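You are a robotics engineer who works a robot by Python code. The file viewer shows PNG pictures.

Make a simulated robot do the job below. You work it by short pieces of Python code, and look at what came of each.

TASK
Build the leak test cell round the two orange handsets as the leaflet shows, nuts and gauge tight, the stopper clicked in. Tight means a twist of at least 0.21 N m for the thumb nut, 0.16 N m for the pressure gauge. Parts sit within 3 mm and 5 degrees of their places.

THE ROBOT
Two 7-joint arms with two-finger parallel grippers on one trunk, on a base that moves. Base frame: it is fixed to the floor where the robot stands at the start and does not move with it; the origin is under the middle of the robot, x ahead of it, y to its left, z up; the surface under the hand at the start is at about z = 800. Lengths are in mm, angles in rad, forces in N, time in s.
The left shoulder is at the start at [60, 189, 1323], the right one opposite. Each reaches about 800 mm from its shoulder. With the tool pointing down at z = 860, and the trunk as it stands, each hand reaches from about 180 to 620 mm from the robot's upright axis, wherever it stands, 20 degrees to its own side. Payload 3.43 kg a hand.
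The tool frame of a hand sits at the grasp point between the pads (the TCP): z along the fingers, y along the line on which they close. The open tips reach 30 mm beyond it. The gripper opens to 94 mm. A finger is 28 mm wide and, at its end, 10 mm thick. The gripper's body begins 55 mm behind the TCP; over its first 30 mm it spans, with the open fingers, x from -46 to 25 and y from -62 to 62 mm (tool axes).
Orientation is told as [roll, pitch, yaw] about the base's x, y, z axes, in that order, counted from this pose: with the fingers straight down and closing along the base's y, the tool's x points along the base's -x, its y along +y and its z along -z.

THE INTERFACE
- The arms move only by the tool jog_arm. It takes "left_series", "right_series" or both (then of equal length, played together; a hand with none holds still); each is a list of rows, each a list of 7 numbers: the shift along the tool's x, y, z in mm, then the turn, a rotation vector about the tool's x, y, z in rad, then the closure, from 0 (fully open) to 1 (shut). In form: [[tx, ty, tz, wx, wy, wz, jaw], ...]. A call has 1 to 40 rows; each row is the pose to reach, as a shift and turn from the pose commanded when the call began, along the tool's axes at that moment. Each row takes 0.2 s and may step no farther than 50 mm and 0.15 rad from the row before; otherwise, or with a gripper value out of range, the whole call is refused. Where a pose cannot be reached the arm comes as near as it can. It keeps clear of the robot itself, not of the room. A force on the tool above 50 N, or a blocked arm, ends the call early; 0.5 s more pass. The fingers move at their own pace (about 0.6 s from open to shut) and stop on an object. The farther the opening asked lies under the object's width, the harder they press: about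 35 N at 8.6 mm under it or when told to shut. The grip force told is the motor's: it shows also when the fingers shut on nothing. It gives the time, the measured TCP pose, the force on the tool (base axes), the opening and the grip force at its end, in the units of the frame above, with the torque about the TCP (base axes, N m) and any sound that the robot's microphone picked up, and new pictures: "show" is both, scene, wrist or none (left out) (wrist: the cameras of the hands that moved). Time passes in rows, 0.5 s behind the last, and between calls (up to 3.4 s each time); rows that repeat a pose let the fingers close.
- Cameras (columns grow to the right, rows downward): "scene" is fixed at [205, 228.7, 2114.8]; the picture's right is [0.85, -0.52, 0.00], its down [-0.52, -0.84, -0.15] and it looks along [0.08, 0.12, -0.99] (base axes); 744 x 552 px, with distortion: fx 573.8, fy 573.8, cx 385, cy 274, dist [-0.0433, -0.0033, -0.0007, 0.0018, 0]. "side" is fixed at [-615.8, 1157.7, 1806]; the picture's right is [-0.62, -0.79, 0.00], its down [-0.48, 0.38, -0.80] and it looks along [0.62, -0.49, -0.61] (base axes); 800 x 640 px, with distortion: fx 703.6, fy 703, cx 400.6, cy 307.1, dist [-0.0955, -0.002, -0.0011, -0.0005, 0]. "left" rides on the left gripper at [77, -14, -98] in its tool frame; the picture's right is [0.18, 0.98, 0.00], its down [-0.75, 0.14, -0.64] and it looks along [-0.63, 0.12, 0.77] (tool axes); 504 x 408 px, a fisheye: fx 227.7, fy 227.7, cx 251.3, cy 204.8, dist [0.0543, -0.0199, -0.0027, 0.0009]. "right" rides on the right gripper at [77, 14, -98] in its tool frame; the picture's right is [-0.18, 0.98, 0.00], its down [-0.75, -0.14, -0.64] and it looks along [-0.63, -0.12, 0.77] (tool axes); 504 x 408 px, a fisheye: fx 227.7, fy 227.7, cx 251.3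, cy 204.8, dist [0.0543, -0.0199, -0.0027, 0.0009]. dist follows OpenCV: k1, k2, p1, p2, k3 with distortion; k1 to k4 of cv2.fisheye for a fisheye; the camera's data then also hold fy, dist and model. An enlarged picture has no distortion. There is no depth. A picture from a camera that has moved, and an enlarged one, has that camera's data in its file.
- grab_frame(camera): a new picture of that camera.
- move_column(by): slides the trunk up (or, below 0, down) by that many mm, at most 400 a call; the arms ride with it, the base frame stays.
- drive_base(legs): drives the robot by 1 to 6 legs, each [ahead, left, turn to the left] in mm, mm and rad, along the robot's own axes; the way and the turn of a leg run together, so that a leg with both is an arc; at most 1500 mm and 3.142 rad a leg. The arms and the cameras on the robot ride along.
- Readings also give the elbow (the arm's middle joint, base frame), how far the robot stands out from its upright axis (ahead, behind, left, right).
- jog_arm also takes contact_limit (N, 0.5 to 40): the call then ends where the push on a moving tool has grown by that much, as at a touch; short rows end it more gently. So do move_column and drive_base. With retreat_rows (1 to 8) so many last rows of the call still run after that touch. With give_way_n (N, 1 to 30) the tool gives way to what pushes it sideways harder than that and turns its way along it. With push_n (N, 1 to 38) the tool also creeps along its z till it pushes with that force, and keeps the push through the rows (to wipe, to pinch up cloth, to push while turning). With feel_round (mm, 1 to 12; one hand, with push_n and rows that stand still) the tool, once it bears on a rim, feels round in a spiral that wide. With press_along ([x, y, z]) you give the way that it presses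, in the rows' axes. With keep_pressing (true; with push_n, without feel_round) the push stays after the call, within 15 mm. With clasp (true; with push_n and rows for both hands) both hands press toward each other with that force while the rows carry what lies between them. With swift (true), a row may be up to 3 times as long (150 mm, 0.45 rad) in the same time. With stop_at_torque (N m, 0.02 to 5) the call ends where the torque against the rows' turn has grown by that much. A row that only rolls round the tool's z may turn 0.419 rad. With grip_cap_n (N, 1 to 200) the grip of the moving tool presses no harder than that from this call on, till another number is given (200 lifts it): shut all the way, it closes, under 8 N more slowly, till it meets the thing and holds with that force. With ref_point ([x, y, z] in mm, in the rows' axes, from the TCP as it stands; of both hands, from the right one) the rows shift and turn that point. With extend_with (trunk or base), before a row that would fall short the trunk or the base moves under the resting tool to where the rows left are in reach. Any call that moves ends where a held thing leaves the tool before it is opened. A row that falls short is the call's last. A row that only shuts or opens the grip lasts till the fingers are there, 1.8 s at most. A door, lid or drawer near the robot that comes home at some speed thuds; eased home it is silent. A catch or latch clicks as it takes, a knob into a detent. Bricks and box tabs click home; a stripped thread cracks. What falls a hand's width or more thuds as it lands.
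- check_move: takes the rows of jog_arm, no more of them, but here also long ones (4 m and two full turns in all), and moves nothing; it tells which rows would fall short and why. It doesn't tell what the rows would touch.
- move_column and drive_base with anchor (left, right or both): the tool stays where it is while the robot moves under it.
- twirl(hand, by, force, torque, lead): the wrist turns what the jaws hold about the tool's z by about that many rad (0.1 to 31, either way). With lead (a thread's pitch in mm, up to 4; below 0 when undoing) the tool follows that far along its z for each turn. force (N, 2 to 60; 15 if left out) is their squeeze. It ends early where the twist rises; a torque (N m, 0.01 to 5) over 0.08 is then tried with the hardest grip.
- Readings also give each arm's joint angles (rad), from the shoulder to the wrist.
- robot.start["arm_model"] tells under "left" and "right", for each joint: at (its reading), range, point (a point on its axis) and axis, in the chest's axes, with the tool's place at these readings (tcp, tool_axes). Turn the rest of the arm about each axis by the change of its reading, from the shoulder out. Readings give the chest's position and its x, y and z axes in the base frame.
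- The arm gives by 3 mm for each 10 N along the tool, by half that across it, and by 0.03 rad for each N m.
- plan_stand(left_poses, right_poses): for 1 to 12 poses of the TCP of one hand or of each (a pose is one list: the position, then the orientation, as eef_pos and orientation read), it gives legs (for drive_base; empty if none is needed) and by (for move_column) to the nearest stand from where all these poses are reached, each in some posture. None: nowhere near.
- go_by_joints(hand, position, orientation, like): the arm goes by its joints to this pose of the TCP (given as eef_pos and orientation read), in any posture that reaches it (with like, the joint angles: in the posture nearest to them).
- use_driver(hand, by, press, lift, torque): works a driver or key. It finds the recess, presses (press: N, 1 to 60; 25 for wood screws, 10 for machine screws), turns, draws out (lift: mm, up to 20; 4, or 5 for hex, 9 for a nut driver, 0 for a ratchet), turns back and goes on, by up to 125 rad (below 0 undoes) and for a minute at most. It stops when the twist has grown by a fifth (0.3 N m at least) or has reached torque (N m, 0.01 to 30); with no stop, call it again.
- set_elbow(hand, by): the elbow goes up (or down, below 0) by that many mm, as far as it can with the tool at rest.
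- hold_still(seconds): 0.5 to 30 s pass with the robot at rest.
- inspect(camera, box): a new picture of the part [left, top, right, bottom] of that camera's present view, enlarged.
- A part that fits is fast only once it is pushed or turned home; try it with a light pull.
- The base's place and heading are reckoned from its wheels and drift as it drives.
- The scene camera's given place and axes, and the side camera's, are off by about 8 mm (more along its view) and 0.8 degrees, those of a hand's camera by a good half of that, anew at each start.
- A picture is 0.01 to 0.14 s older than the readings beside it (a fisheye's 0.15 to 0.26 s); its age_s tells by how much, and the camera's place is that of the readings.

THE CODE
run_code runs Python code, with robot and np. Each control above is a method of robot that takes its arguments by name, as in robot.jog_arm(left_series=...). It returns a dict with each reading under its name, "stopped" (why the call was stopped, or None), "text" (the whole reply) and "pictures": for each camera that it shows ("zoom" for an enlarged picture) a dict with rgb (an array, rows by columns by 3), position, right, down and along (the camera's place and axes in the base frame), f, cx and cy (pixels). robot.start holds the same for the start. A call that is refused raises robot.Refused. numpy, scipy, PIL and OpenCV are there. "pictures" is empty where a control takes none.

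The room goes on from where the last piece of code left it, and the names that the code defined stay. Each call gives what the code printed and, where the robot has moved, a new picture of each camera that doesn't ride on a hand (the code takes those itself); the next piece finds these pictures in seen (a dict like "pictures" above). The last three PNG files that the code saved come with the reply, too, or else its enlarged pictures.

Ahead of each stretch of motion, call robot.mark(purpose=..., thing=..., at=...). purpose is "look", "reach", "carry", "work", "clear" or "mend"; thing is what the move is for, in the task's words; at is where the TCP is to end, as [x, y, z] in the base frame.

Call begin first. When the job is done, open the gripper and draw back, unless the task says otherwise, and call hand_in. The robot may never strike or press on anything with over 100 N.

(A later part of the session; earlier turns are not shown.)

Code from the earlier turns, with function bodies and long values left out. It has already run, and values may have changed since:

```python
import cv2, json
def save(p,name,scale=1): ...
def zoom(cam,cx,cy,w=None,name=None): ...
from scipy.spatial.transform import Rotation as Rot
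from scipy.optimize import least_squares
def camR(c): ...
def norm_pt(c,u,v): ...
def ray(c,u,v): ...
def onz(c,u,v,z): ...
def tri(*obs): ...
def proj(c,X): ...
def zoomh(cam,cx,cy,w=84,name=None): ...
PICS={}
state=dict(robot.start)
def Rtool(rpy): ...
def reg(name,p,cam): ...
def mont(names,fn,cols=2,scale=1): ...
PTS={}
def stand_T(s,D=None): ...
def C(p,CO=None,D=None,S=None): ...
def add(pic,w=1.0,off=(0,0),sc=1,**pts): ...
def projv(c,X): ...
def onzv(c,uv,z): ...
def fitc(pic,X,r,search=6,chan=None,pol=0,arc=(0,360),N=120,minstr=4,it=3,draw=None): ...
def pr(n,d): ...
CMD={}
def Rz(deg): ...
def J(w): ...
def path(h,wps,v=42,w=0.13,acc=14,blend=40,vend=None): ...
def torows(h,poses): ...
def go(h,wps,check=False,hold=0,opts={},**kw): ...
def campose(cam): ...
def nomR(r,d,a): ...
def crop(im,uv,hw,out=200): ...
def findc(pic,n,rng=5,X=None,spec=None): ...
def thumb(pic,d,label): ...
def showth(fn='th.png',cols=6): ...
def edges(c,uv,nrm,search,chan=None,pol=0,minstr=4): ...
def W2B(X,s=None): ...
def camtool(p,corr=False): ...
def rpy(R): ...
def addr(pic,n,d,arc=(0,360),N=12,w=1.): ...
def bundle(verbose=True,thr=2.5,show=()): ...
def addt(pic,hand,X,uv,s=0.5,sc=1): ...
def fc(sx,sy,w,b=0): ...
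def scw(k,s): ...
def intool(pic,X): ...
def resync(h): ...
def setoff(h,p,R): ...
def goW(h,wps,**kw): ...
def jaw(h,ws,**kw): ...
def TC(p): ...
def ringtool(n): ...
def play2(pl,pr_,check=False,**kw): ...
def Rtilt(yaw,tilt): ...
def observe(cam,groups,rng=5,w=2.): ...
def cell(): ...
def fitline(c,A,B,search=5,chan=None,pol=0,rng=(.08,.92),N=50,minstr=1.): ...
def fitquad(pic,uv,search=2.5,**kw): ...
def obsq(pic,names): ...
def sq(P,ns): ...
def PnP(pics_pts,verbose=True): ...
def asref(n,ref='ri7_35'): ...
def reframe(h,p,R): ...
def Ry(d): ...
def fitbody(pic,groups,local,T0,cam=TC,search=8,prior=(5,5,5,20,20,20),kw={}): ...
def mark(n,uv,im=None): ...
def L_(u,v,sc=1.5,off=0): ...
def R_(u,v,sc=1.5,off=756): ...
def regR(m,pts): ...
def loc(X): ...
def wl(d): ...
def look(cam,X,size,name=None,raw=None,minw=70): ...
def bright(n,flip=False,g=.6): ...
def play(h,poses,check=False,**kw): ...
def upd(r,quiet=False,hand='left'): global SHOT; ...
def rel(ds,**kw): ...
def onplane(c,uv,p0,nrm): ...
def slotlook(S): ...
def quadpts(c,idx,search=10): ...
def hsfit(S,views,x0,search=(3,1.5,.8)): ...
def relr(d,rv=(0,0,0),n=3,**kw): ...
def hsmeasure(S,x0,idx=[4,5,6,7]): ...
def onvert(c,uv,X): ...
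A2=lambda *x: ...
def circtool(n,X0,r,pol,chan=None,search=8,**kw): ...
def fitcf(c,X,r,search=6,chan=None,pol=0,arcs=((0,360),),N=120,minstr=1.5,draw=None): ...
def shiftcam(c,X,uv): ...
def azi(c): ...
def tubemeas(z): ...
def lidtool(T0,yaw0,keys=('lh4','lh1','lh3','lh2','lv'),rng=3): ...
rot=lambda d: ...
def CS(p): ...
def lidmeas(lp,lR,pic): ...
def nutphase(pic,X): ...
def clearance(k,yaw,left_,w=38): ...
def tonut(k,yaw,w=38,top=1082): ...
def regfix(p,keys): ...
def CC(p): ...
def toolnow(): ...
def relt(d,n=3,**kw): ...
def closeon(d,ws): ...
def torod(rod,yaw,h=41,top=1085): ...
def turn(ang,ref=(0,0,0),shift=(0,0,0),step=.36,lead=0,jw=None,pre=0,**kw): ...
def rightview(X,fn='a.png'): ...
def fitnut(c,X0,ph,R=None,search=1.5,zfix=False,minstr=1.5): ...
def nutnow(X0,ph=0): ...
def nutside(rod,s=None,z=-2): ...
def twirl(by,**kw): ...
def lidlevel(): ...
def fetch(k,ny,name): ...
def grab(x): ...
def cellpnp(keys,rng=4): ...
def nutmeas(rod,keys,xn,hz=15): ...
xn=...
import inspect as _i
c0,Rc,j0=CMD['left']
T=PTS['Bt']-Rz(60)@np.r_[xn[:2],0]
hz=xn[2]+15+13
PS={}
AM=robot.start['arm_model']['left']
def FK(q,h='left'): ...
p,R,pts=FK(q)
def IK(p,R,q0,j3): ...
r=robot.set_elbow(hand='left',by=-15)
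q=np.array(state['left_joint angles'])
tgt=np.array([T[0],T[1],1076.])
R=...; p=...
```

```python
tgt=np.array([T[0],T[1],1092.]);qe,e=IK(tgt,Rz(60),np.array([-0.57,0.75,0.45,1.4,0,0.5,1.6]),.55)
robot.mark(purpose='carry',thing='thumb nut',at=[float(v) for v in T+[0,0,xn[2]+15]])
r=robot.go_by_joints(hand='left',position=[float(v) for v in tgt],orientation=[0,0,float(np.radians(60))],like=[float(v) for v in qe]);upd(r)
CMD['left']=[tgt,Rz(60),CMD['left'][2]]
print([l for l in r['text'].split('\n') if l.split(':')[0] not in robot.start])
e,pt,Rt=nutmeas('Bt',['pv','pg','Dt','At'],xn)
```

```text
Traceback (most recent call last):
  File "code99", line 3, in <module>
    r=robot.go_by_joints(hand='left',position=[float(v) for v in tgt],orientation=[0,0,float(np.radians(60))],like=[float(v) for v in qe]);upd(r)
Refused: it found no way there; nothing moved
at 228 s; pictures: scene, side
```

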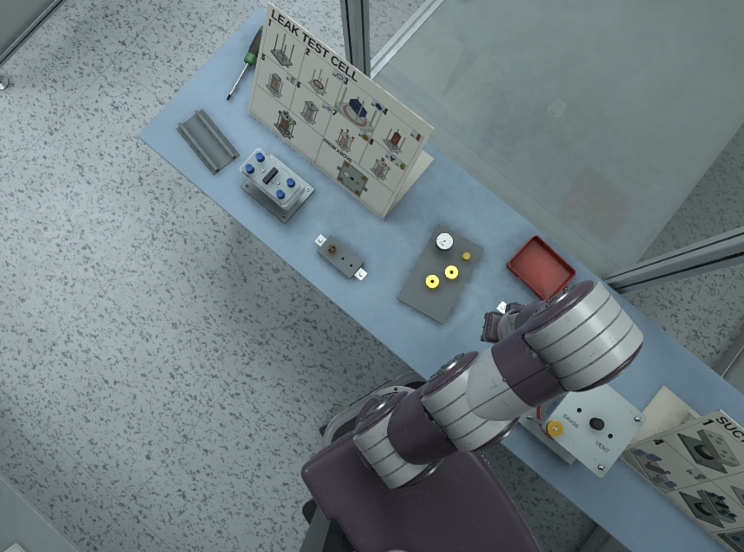

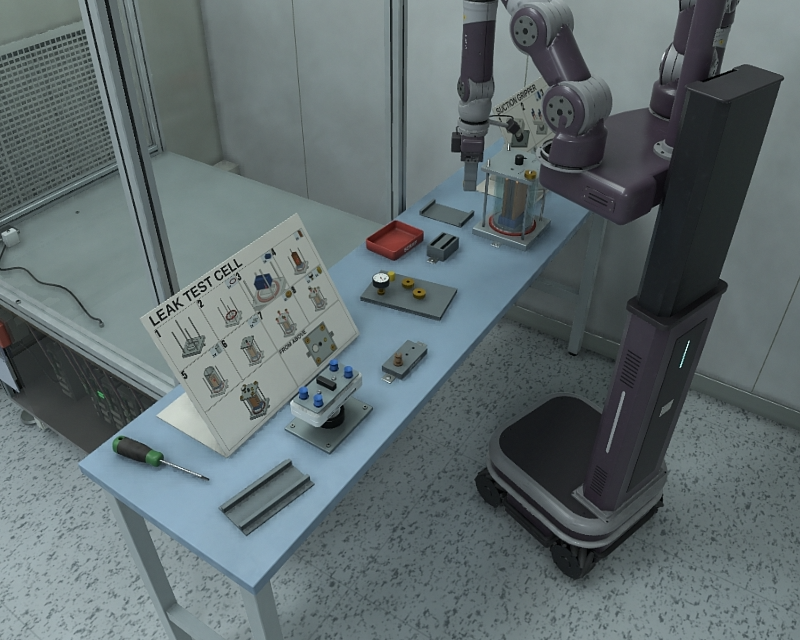

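```python
c0,Rc,j0=CMD['left']
def ck(ps,n=260):
    t=robot.check_move(left_series=torows('left',ps))['text'];return ('every row' in t),t[:n]
Rt3=lambda d,R:Rot.from_euler('y',d,degrees=True).as_matrix()@R
end=[([T[0],T[1],1082],Rz(60)),(T+[0,0,hz],Rz(60))]
cands={
 'e':([(c0+[30,0,-10],Rt3(-3,Rc)),([520,60,1075],Rz(52))]+end,[10,60,14]),
 'f':([(c0+[20,0,-20],None),([520,60,1070],Rz(52))]+end,[10,60,14]),
 'g':([(c0+[0,0,-25],None),([520,60,1070],Rz(52))]+end,[10,60,14]),
 'h':([(c0+[20,0,0],Rt3(-3,Rc)),([520,60,1075],Rt3(-3,Rz(52)))]+end,[5,60,14]),
 'i':([(c0+[50,0,0],Rt3(-8,Rc)),([520,60,1075],Rt3(-5,Rz(52)))]+end,[15,60,14]),
 'j':([(c0+[10,-10,-40],None),([520,70,1070],Rz(52))]+end,[15,50,14]),
}
for k,(w,b) in cands.items():
    ps=path('left',w,blend=b,acc=10);PS[k]=ps;print(k,len(ps),ck(ps))
```

```text
e 13 (False, 'left hand would fall short: row 3, 4, 5, 6, 7, 8, 9, 10, 11, 12, 13 (row 3: joint 4 at its end (1 is at the shoulder); short by 16.0 mm and 0.017 rad; another posture of the arm reaches the last pose; with extend_with the robot looks for a place from which the')
f 13 (False, 'left hand would fall short: row 3, 4, 5, 6, 7, 8, 9, 10, 11, 12, 13 (row 3: joint 4 at its end (1 is at the shoulder); short by 24.0 mm and 0.017 rad; another posture of the arm reaches the last pose; with extend_with the robot looks for a place from which the')
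g 14 (False, 'left hand would fall short: row 4, 5, 6, 7, 8, 9, 10, 11, 12, 13, 14 (row 4: joint 4 at its end (1 is at the shoulder); short by 30.0 mm and 0.017 rad; another posture of the arm reaches the last pose; with extend_with the robot looks for a place from which th')
h 13 (False, 'left hand would fall short: row 3, 4, 5, 6, 7, 8, 9, 10, 11, 12, 13 (row 3: joint 4 at its end (1 is at the shoulder); short by 17.0 mm and 0.017 rad; another posture of the arm reaches the last pose; with extend_with the robot looks for a place from which the')
i 14 (False, "left hand would fall short: row 5, 6, 7, 8, 9, 10, 11, 12, 13, 14 (row 5: the arm can't take that pose from this posture; short by 34.0 mm and 0.035 rad; another posture of the arm reaches the last pose; with extend_with the robot looks for a place from which ")
j 14 (False, "left hand would fall short: row 4, 5, 6, 7, 8, 9, 10, 11, 12, 13, 14 (row 4: the arm can't take that pose from this posture; short by 18.0 mm and 0.017 rad; another posture of the arm reaches the last pose; with extend_with the robot looks for a place from whi")
at 228 s; pictures: scene, side
```

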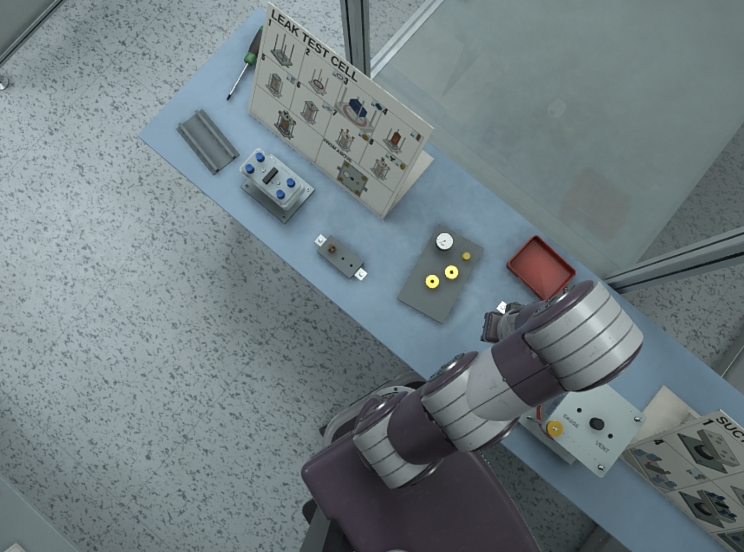

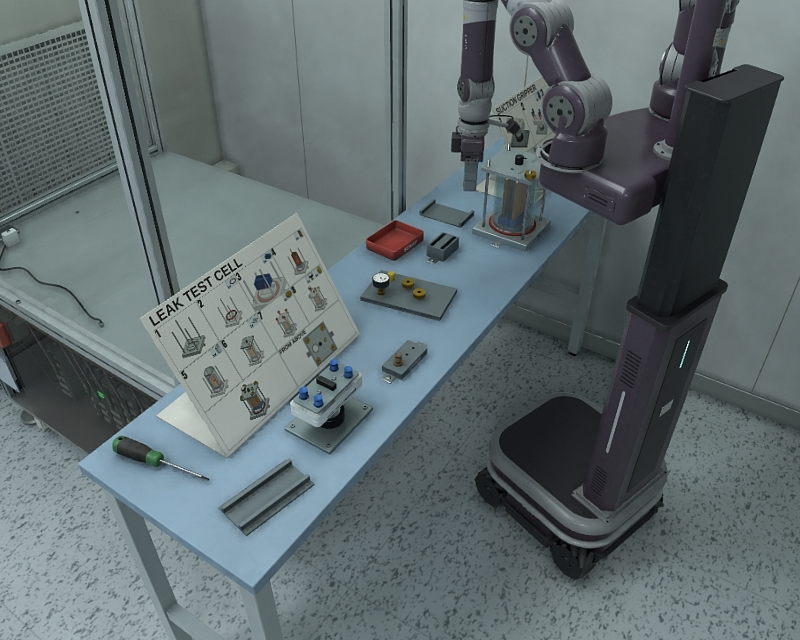

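```python
q=np.array(state['left_joint angles']);p0,R0,_=FK(q)
def viaq(qs): 
    o=[]
    for x in qs:
        p,R,_=FK(x);o.append((p-p0+c0,R@R0.T@Rc,j0))
    return o
ts=np.array([.02,.07,.15,.25,.35,.45,.55,.65,.75,.85,.93,.98,1])
PS['k']=viaq([q+(qe-q)*t for t in ts]);print('k',ck(PS['k']))
qe2=qe.copy();
PS['l']=viaq([q+(qe-q)*np.array([t,t,t,t,max(0,(t-.25)/.75),t,0])+np.eye(7)[6]*((qe[6]+qe[4]-q[6]-q[4])*t-(qe[4]-q[4])*max(0,(t-.25)/.75)) for t in ts]);print('l',ck(PS['l']))
for d in (.05,.1,-.1):
    print('j6',d,ck(viaq([q+np.eye(7)[5]*d*i for i in (1,2,3)])))
    print('j6+j4',d,ck(viaq([q+(np.eye(7)[5]*d-np.eye(7)[3]*.06)*i for i in (1,2,3)])))
print('j4',ck(viaq([q+(-np.eye(7)[3]*.06)*i for i in (1,2,3)])))
print('j3j4',ck(viaq([q+np.array([0,-.1,.2,-.13,0,0,0])*i for i in (1,2,3)])))
```

```text
k (False, 'left hand would fall short: row 1 (row 1: joint 4 at its end (1 is at the shoulder); short by 6.0 mm and 0.0 rad; another posture of the arm reaches the last pose; with extend_with the robot looks for a place from which the rows are in reach)')
l (False, 'left hand would fall short: row 1 (row 1: joint 4 at its end (1 is at the shoulder); short by 6.0 mm and 0.0 rad; another posture of the arm reaches the last pose; with extend_with the robot looks for a place from which the rows are in reach)')
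j6 0.05 (True, 'every row is in reach')
j6+j4 0.05 (True, 'every row is in reach')
j6 0.1 (True, 'every row is in reach')
j6+j4 0.1 (True, 'every row is in reach')
j6 -0.1 (True, 'every row is in reach')
j6+j4 -0.1 (True, 'every row is in reach')
j4 (True, 'every row is in reach')
j3j4 (True, 'every row is in reach')
at 228 s; pictures: scene, side
```

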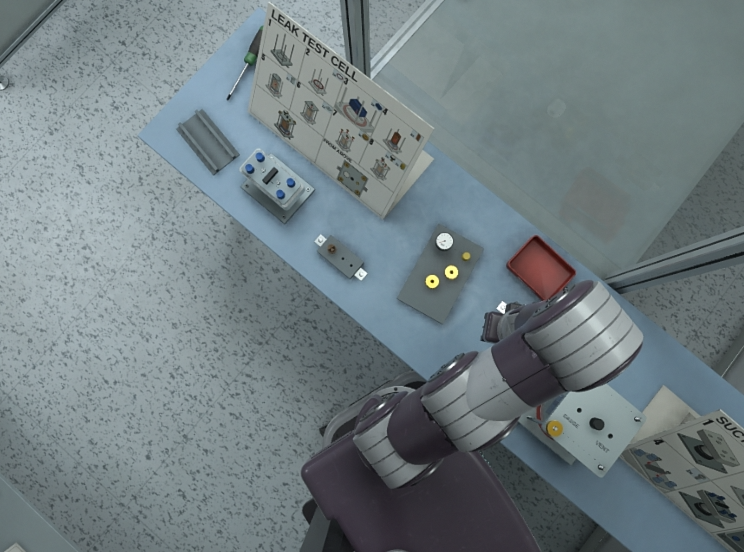

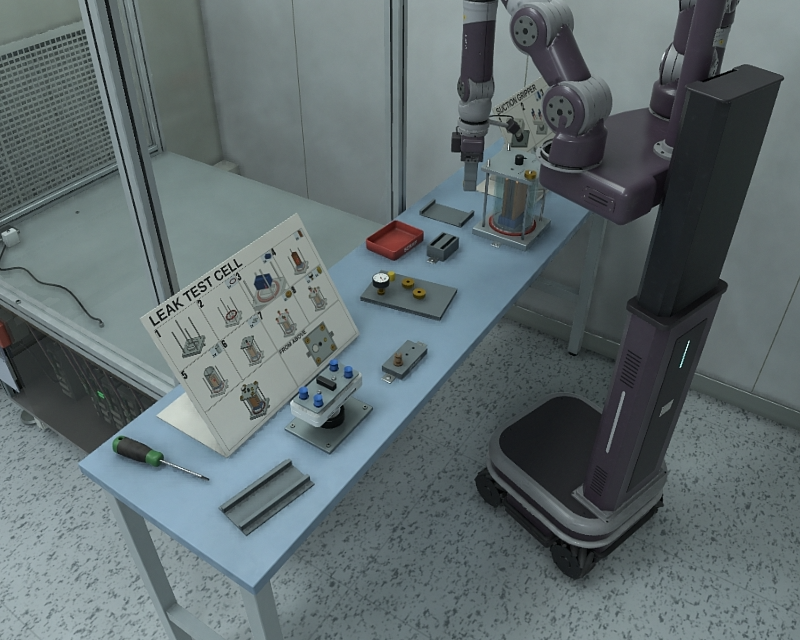

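```python
tgt=np.array([T[0],T[1],1086.]);qe,e=IK(tgt,Rz(60),np.array([-0.57,0.75,0.45,1.4,0,0.5,1.6]),.5)
best=None
for t0 in (.04,.05,.06,.07):
    ts=np.array([t0,.14,.24,.34,.44,.54,.64,.74,.83,.91,.97])
    ps=viaq([q+(qe-q)*t for t in ts]);d=p0-c0
    ps=[(p+d*t,R,j) for (p,R,j),t in zip(ps,ts)]+[(np.array([T[0],T[1]+1.5,1077.]),Rz(60),j0),(T+[0,0,hz+3],Rz(60),j0),(T+[0,0,hz],Rz(60),j0)]
    ok,t=ck(ps);print(t0,t)
    if ok: best=ps;break
if best:
    print(np.round([p[0] for p in best]))
    robot.mark(purpose='carry',thing='thumb nut',at=[float(v) for v in T+[0,0,xn[2]+15]])
    r=play('left',best);print([l for l in r['text'].split('\n') if l.split(':')[0] not in robot.start])
    e,pt,Rt=nutmeas('Bt',['pv','pg','Dt','At'],xn)
```

```text
0.04 every row is in reach
[[ 427.  135. 1070.]
 [ 455.  123. 1067.]
 [ 481.  106. 1065.]
 [ 505.   85. 1065.]
 [ 525.   59. 1065.]
 [ 542.   29. 1067.]
 [ 554.   -4. 1069.]
 [ 562.  -40. 1072.]
 [ 565.  -74. 1076.]
 [ 564. -105. 1081.]
 [ 561. -129. 1084.]
 [ 559. -139. 1077.]
 [ 559. -141. 1068.]
 [ 559. -141. 1065.]]
t=231.7 stopped: None | pos [558.2, -138.7, 1067.5] rpy [-0.11  0.46 59.93] F [0.2, -0.3, 0.2] T [-0.02, 0.03, -0.01] w 27.3 gf 17.1 q [-0.569, 1.038, -0.234, 1.723, 0.012, 0.609, 1.609]
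["left joints allow a turn about the tool's z of: [4.538, -1.396]"]
pv n 90 D 9.64 mad 0.06 
pg n 109 D 9.57 mad 0.07 
Dt n 29 D 6.00 mad 0.60 SKIP
At n 0 D 6.00 mad nan SKIP
pnp [ 1.18 -0.57 -1.85 -0.53  1.19  0.17] res [ 0.15  0.06 -0.28 -0.17]
tool [ 0.53  2.1  47.54] [-0.23  0.41 60.27] tip [ 1.48  2.69 13.74] target in tool [ 1.46 -1.01 47.55]
expected px offset in right view -33.068771904156634 -274.8764651846591 right= [ 0.48 -0.88]
at 232 s; pictures: scene, side, a.png, th.png
```

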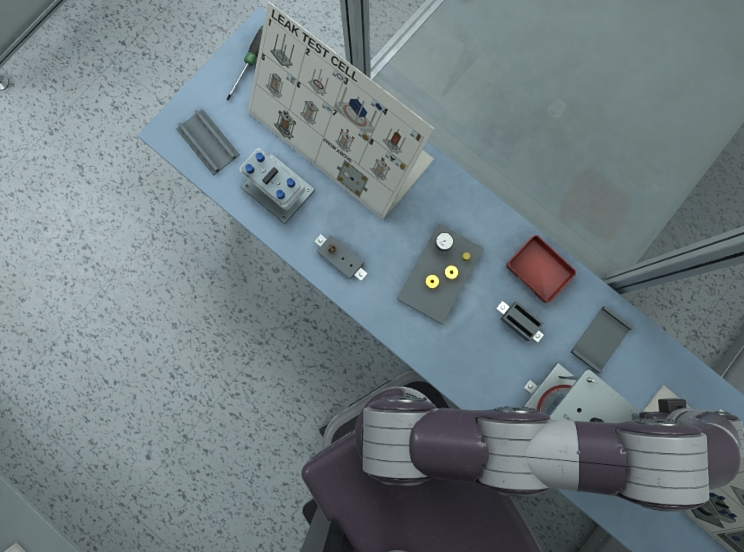

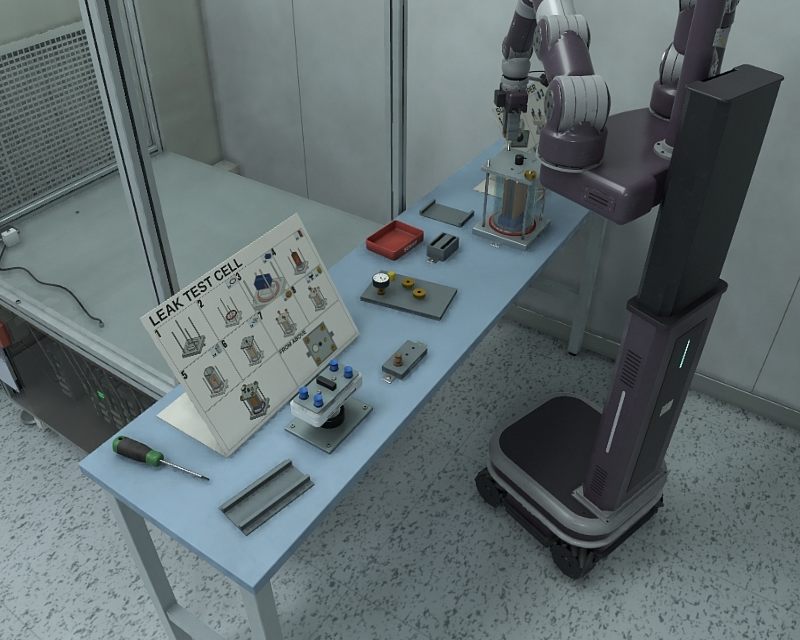

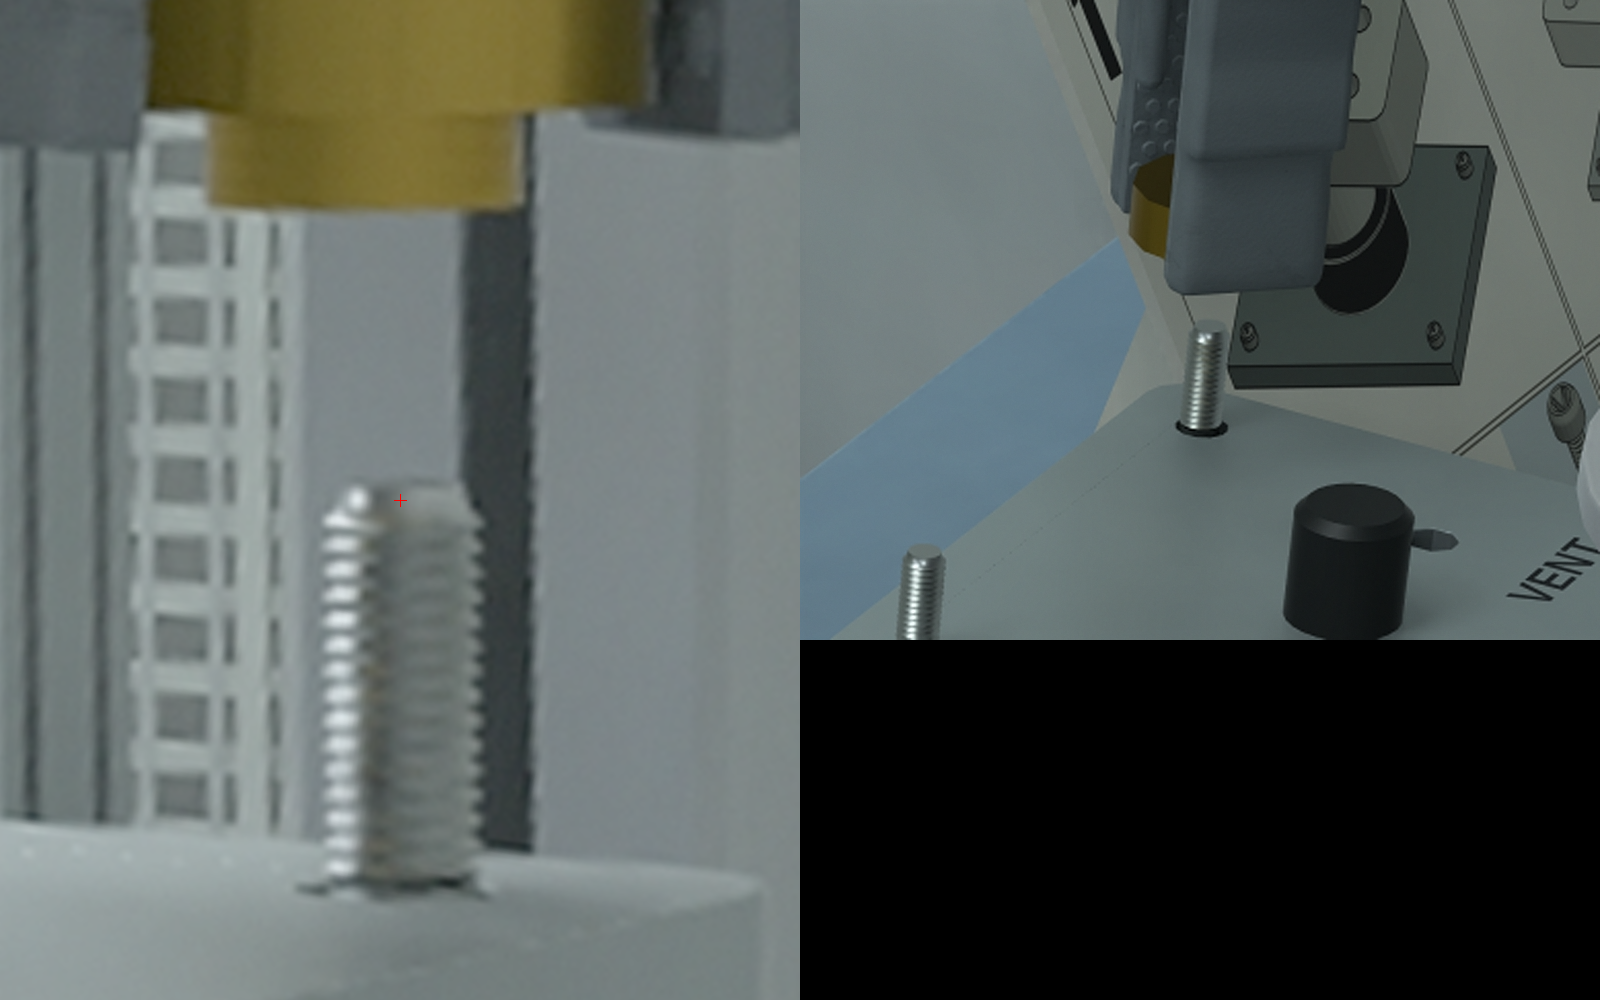

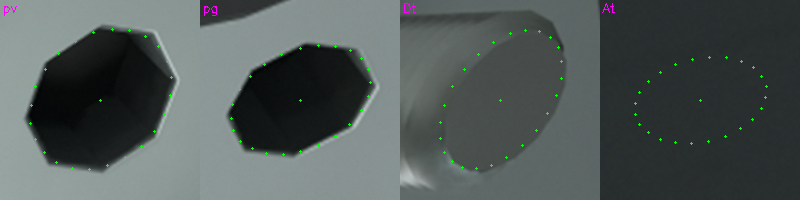

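```python
xn,_=nutnow(xn[:3],xn[3])
d=np.array([-1.48+.1,-2.69-.2,-11.2])
r=rel([d*np.array([.8,.8,.45]),d*np.array([1,1,.85]),d])
e,pt,Rt=nutmeas('Bt',['pv','pg','Dt'],xn)
m=look('left',PTS['Bt']-[0,0,8],50,minw=36);save(PICS[m]['rgb'],'b.png') if False else mont([m],'b.png',1)
```

```text
nut [-1.41 -0.05 18.71 -6.39 15.07] n 82 mad 0.15
t=232.6 stopped: None | pos [557.1, -143.5, 1056.8] rpy [-0.11  0.46 59.93] F [0.7, 0.4, -1.0] T [0.0, 0.01, -0.01] w 27.3 gf 17.5 q [-0.576, 1.063, -0.227, 1.705, 0.014, 0.593, 1.618]
pv n 88 D 9.57 mad 0.06 
pg n 113 D 9.50 mad 0.07 
Dt n 14 D 6.00 mad 0.47 SKIP
pnp [ 0.5  -2.11 -0.62 -1.03  1.38  0.53] res [ 0.07 -0.12 -0.15  0.07]
tool [-1.8  -1.36 37.98] [-0.18  0.37 60.25] tip [-0.8  -0.67  4.26] target in tool [-2.49 -0.08 37.96]
expected px offset in right view 4.177761424556145 -85.11890213033894 right= [ 0.48 -0.88]
at 233 s; pictures: scene, side, a.png, th.png, b.png
```

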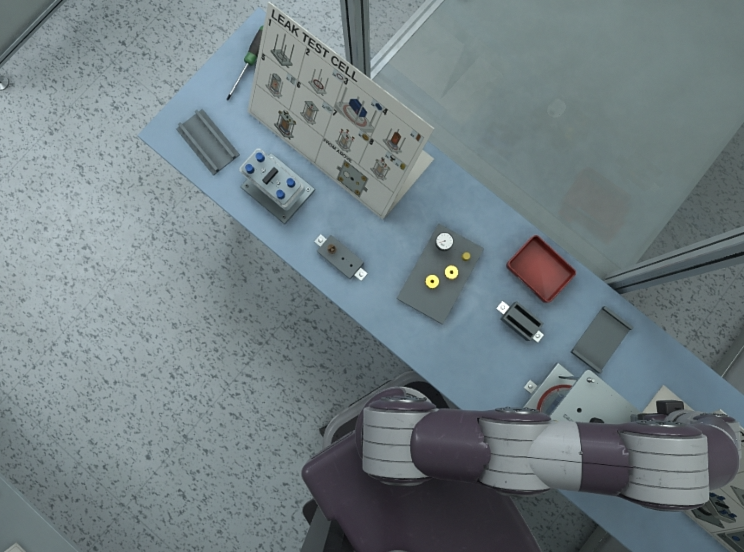

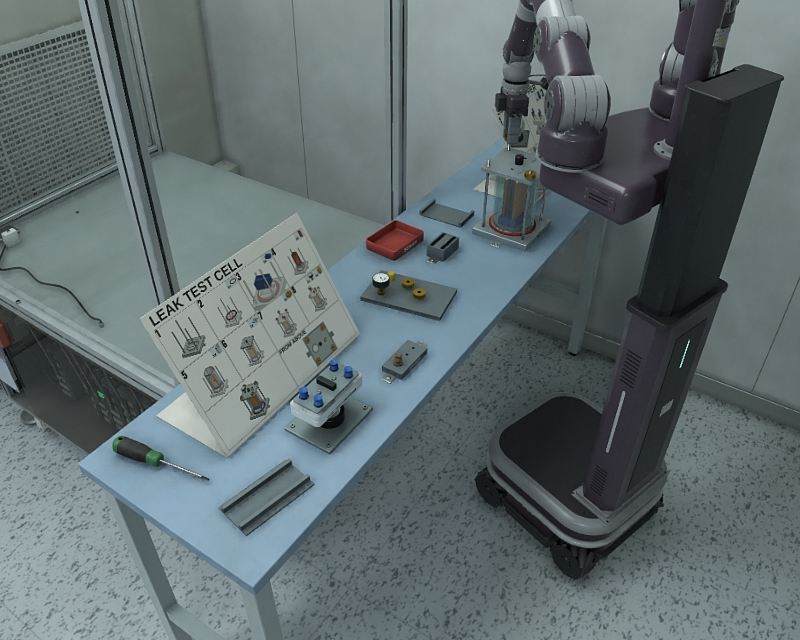

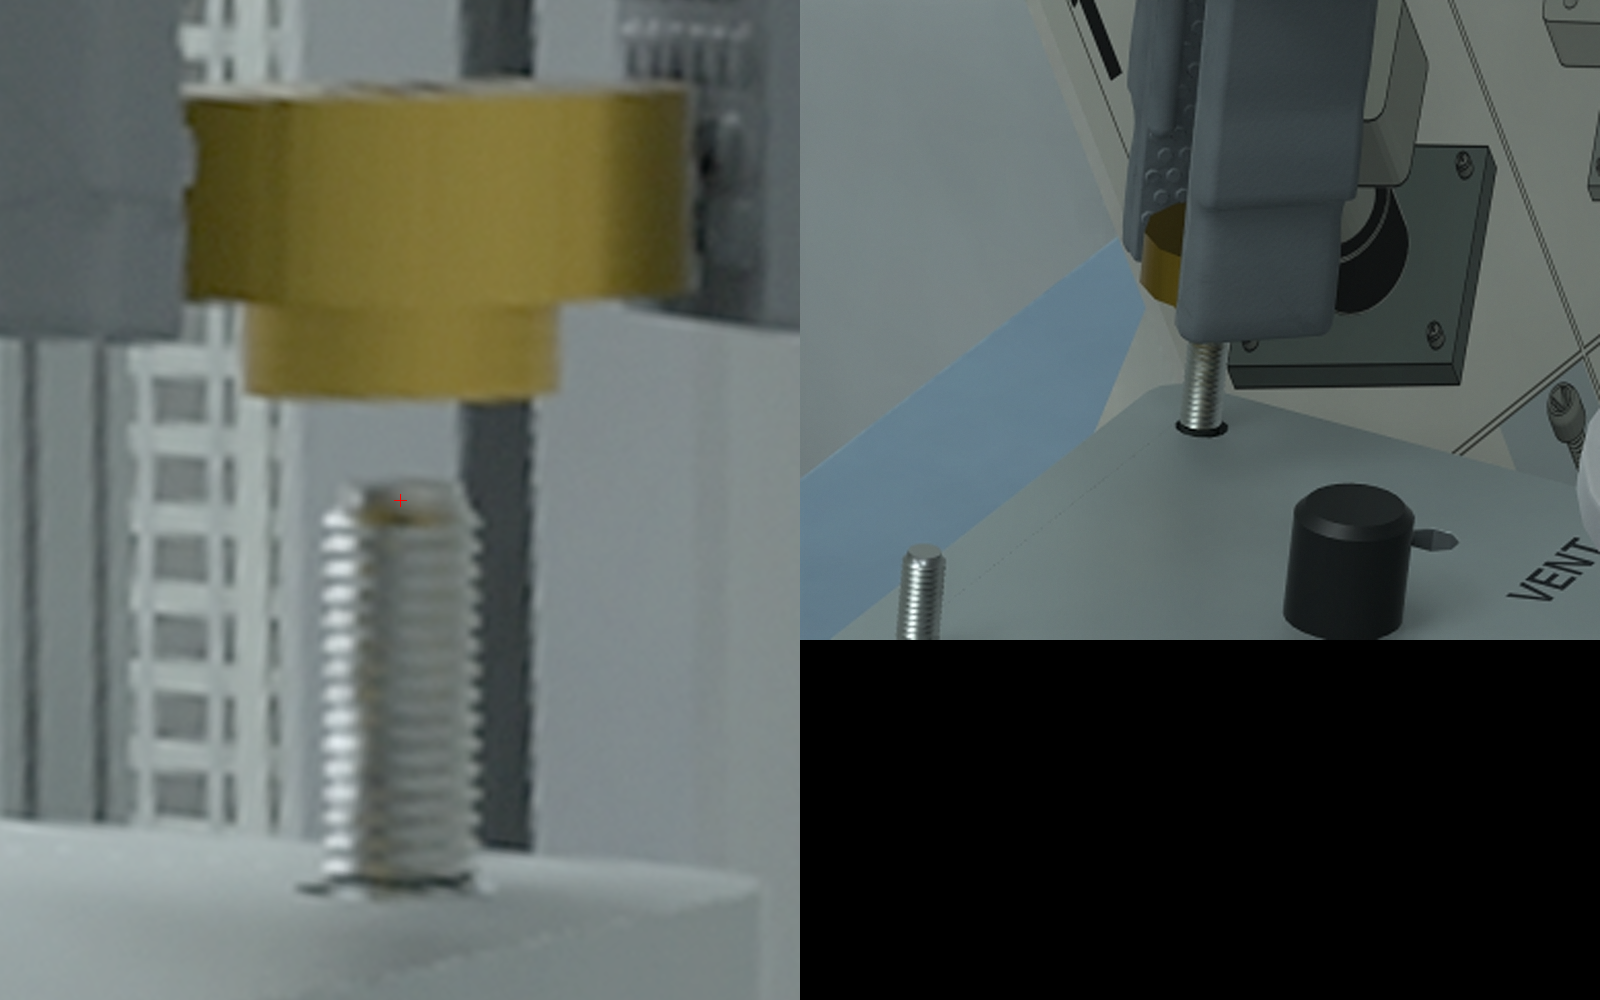

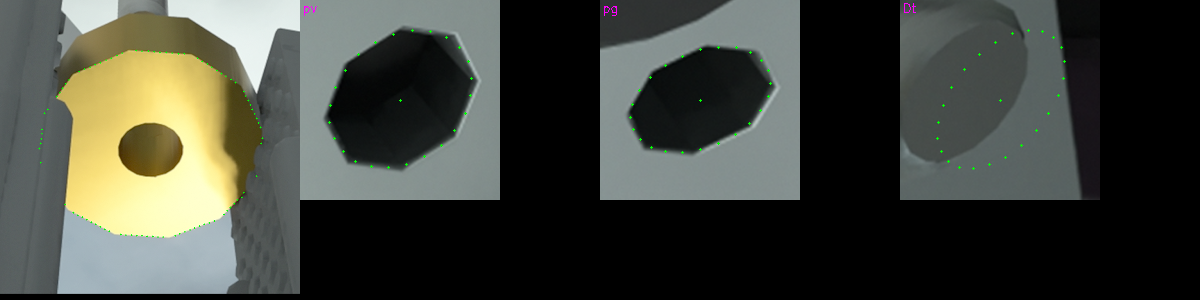

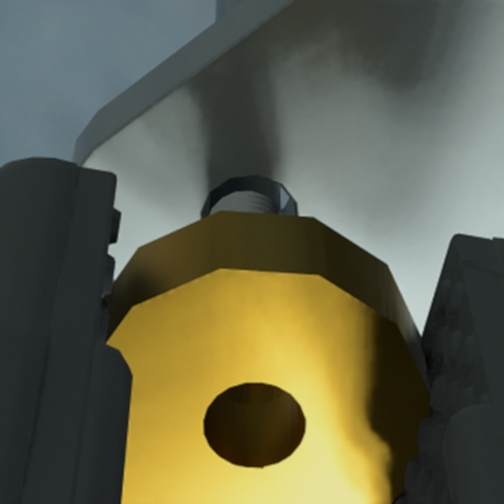

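```python
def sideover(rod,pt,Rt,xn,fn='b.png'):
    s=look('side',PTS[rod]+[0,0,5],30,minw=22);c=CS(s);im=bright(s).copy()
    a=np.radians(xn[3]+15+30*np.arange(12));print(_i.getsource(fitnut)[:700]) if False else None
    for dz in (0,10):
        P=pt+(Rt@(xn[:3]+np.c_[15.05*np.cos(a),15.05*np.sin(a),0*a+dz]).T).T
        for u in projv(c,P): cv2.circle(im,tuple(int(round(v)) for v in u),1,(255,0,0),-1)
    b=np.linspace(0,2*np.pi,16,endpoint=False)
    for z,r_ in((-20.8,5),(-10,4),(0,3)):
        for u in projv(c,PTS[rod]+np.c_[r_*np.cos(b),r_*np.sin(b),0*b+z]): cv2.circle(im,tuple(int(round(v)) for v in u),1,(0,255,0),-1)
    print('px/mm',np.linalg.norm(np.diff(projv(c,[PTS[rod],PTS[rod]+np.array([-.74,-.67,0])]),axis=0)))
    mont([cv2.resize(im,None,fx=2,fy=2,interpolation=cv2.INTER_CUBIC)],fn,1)
sideover('Bt',pt,Rt,xn)
```

```text
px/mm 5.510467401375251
at 233 s; pictures: b.png
```

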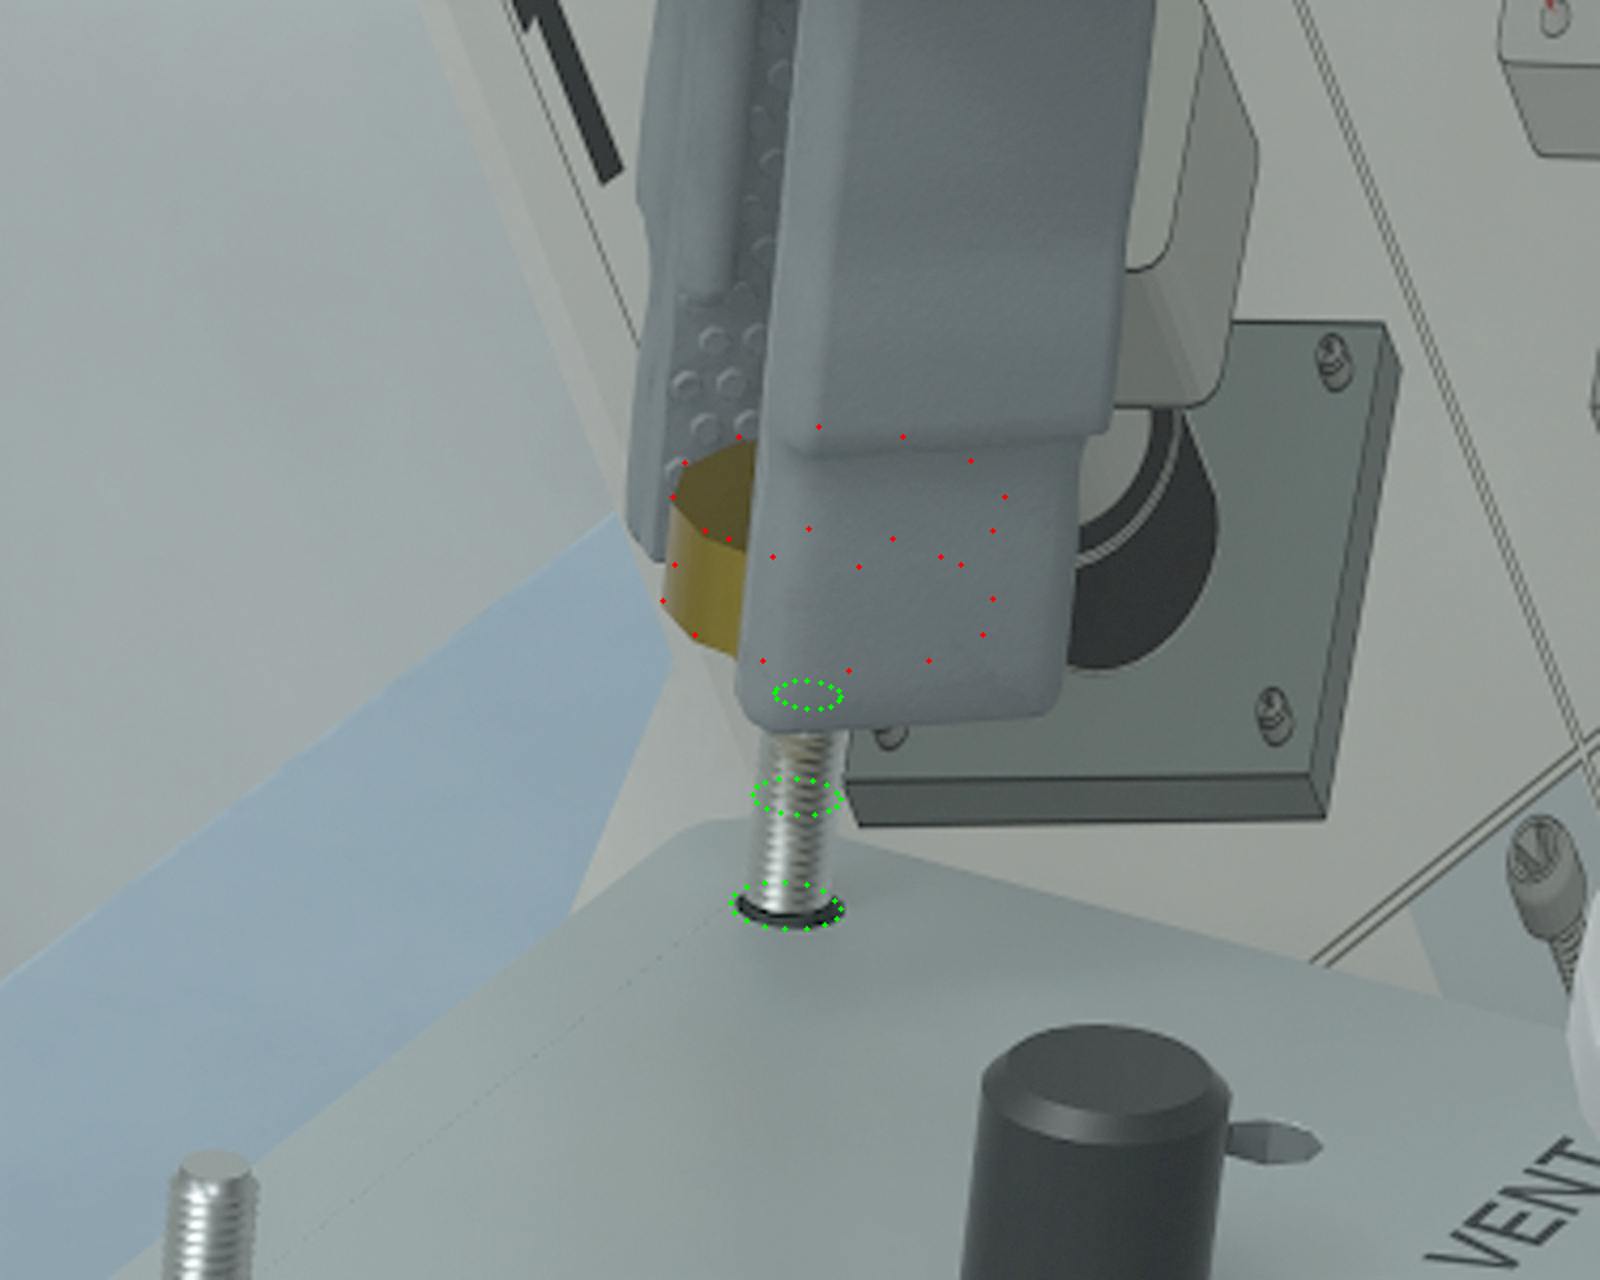

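```python
d=np.array([.85,.6,-3.8])
r=rel([d*np.array([1,1,.55]),d])
e,pt,Rt=nutmeas('Bt',['pv','pg'],xn)
```

```text
t=233.3 stopped: None | pos [556.8, -142.7, 1052.4] rpy [-0.11  0.46 59.93] F [0.4, -0.1, -1.3] T [-0.01, 0.01, 0.01] w 27.3 gf 16.9 q [-0.576, 1.072, -0.223, 1.702, 0.012, 0.586, 1.618]
pv n 91 D 9.52 mad 0.05 
pg n 109 D 9.47 mad 0.06 
pnp [ 2.07  0.49  0.07 -0.5   0.53 -1.09] res [ 0.12 -0.1  -0.24  0.24]
tool [-1.09  0.02 34.79] [-0.12  0.39 60.28] tip [-0.13  0.72  1.07] target in tool [-1.03 -0.67 34.79]
expected px offset in right view -13.869911063212626 -21.471970999534733 right= [ 0.48 -0.88]
at 233 s; pictures: scene, side, a.png, th.png
```

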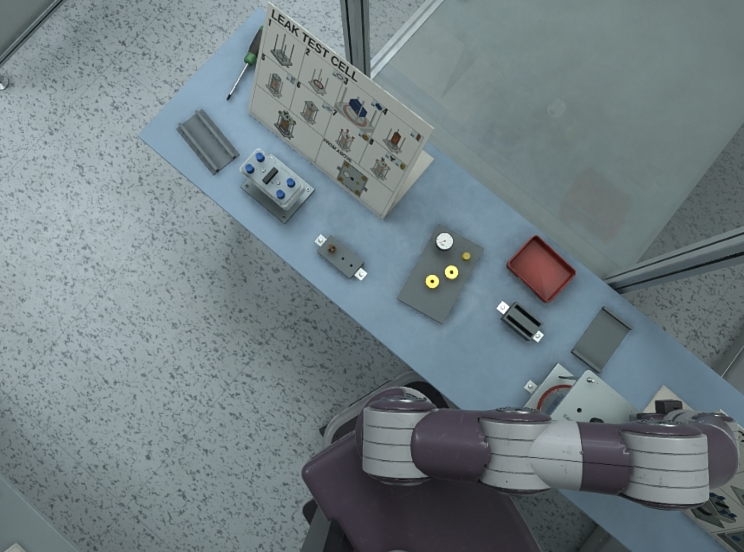

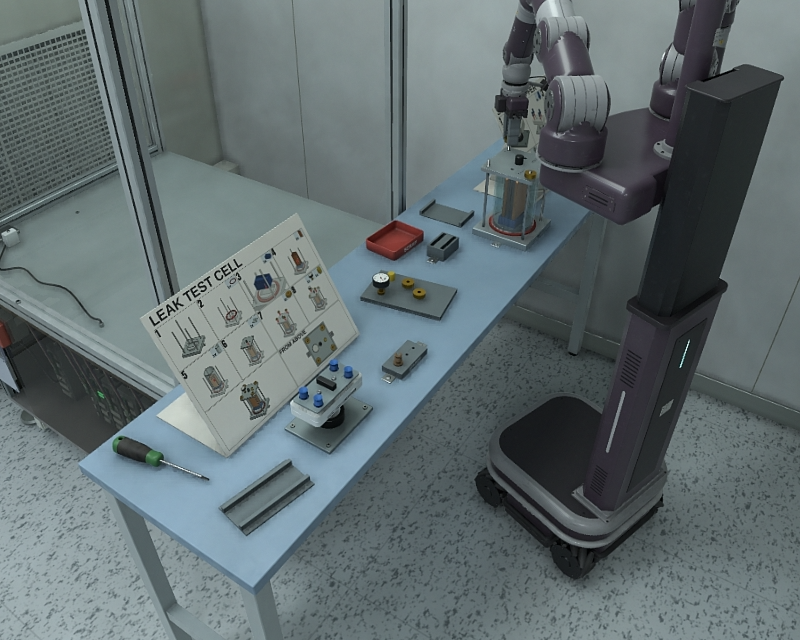

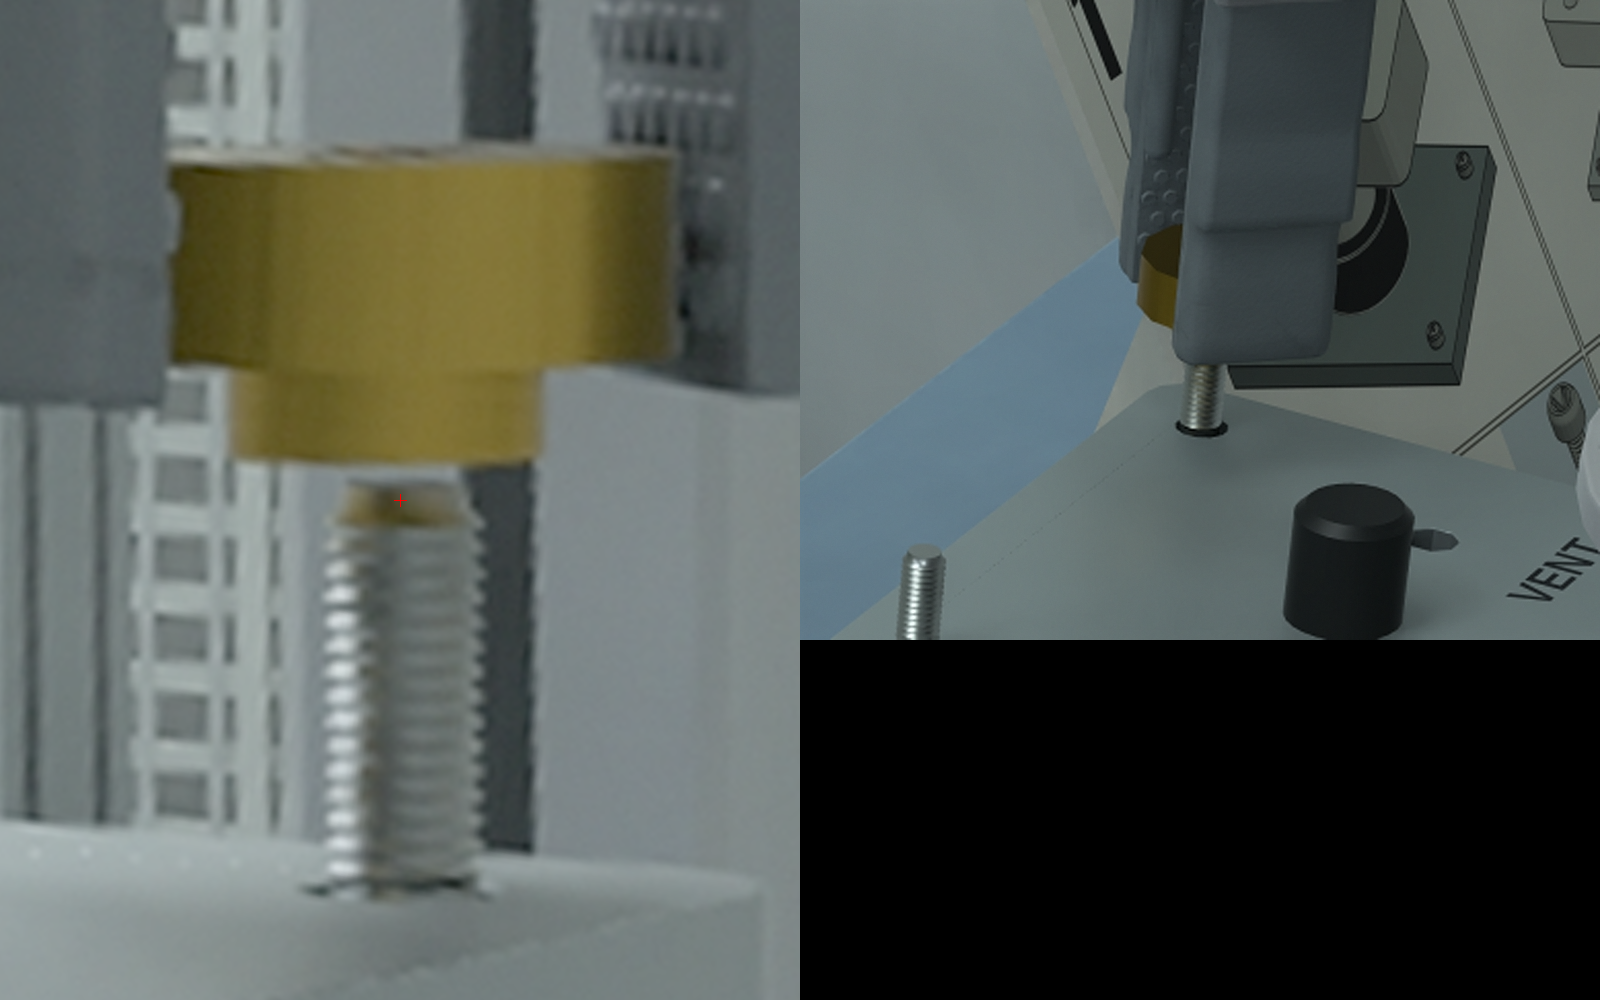

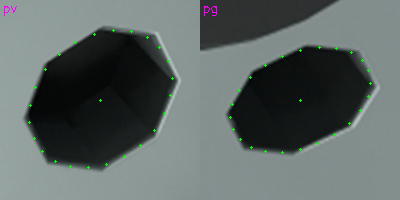

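```python
robot.mark(purpose='work',thing='thumb nut',at=[float(v) for v in PTS['Bt']+[0,0,14]])
r=turn(4.19,ref=(xn[0],0,0),shift=(.1,-.3,0),step=.3,pre=2,push_n=4,stop_at_torque=.12)
print([l for l in r['text'].split('\n') if l.split(':')[0] not in robot.start])
m,s=rightview(PTS['Bt']);xn,_=nutnow(xn[:3],xn[3]);pt,Rt=toolnow();print(loc(pt+Rt@xn[:3])-loc(PTS['Bt']));showth()
```

```text
t=237.2 stopped: None | pos [559.7, -141.7, 1036.9] rpy [  0.46   0.11 179.51] F [2.9, 0.3, 3.0] T [0.09, 0.03, 0.04] w 27.3 gf 17.0 q [-0.571, 1.044, -0.079, 1.604, 0.016, 0.565, -2.587]
["left joints allow a turn about the tool's z of: [0.349, -5.585]"]
nut [-1.9   0.12 19.75 -6.95 15.07] n 80 mad 0.30
[-2.36  1.18 -3.09]
at 237 s; pictures: scene, side, a.png, th.png
```

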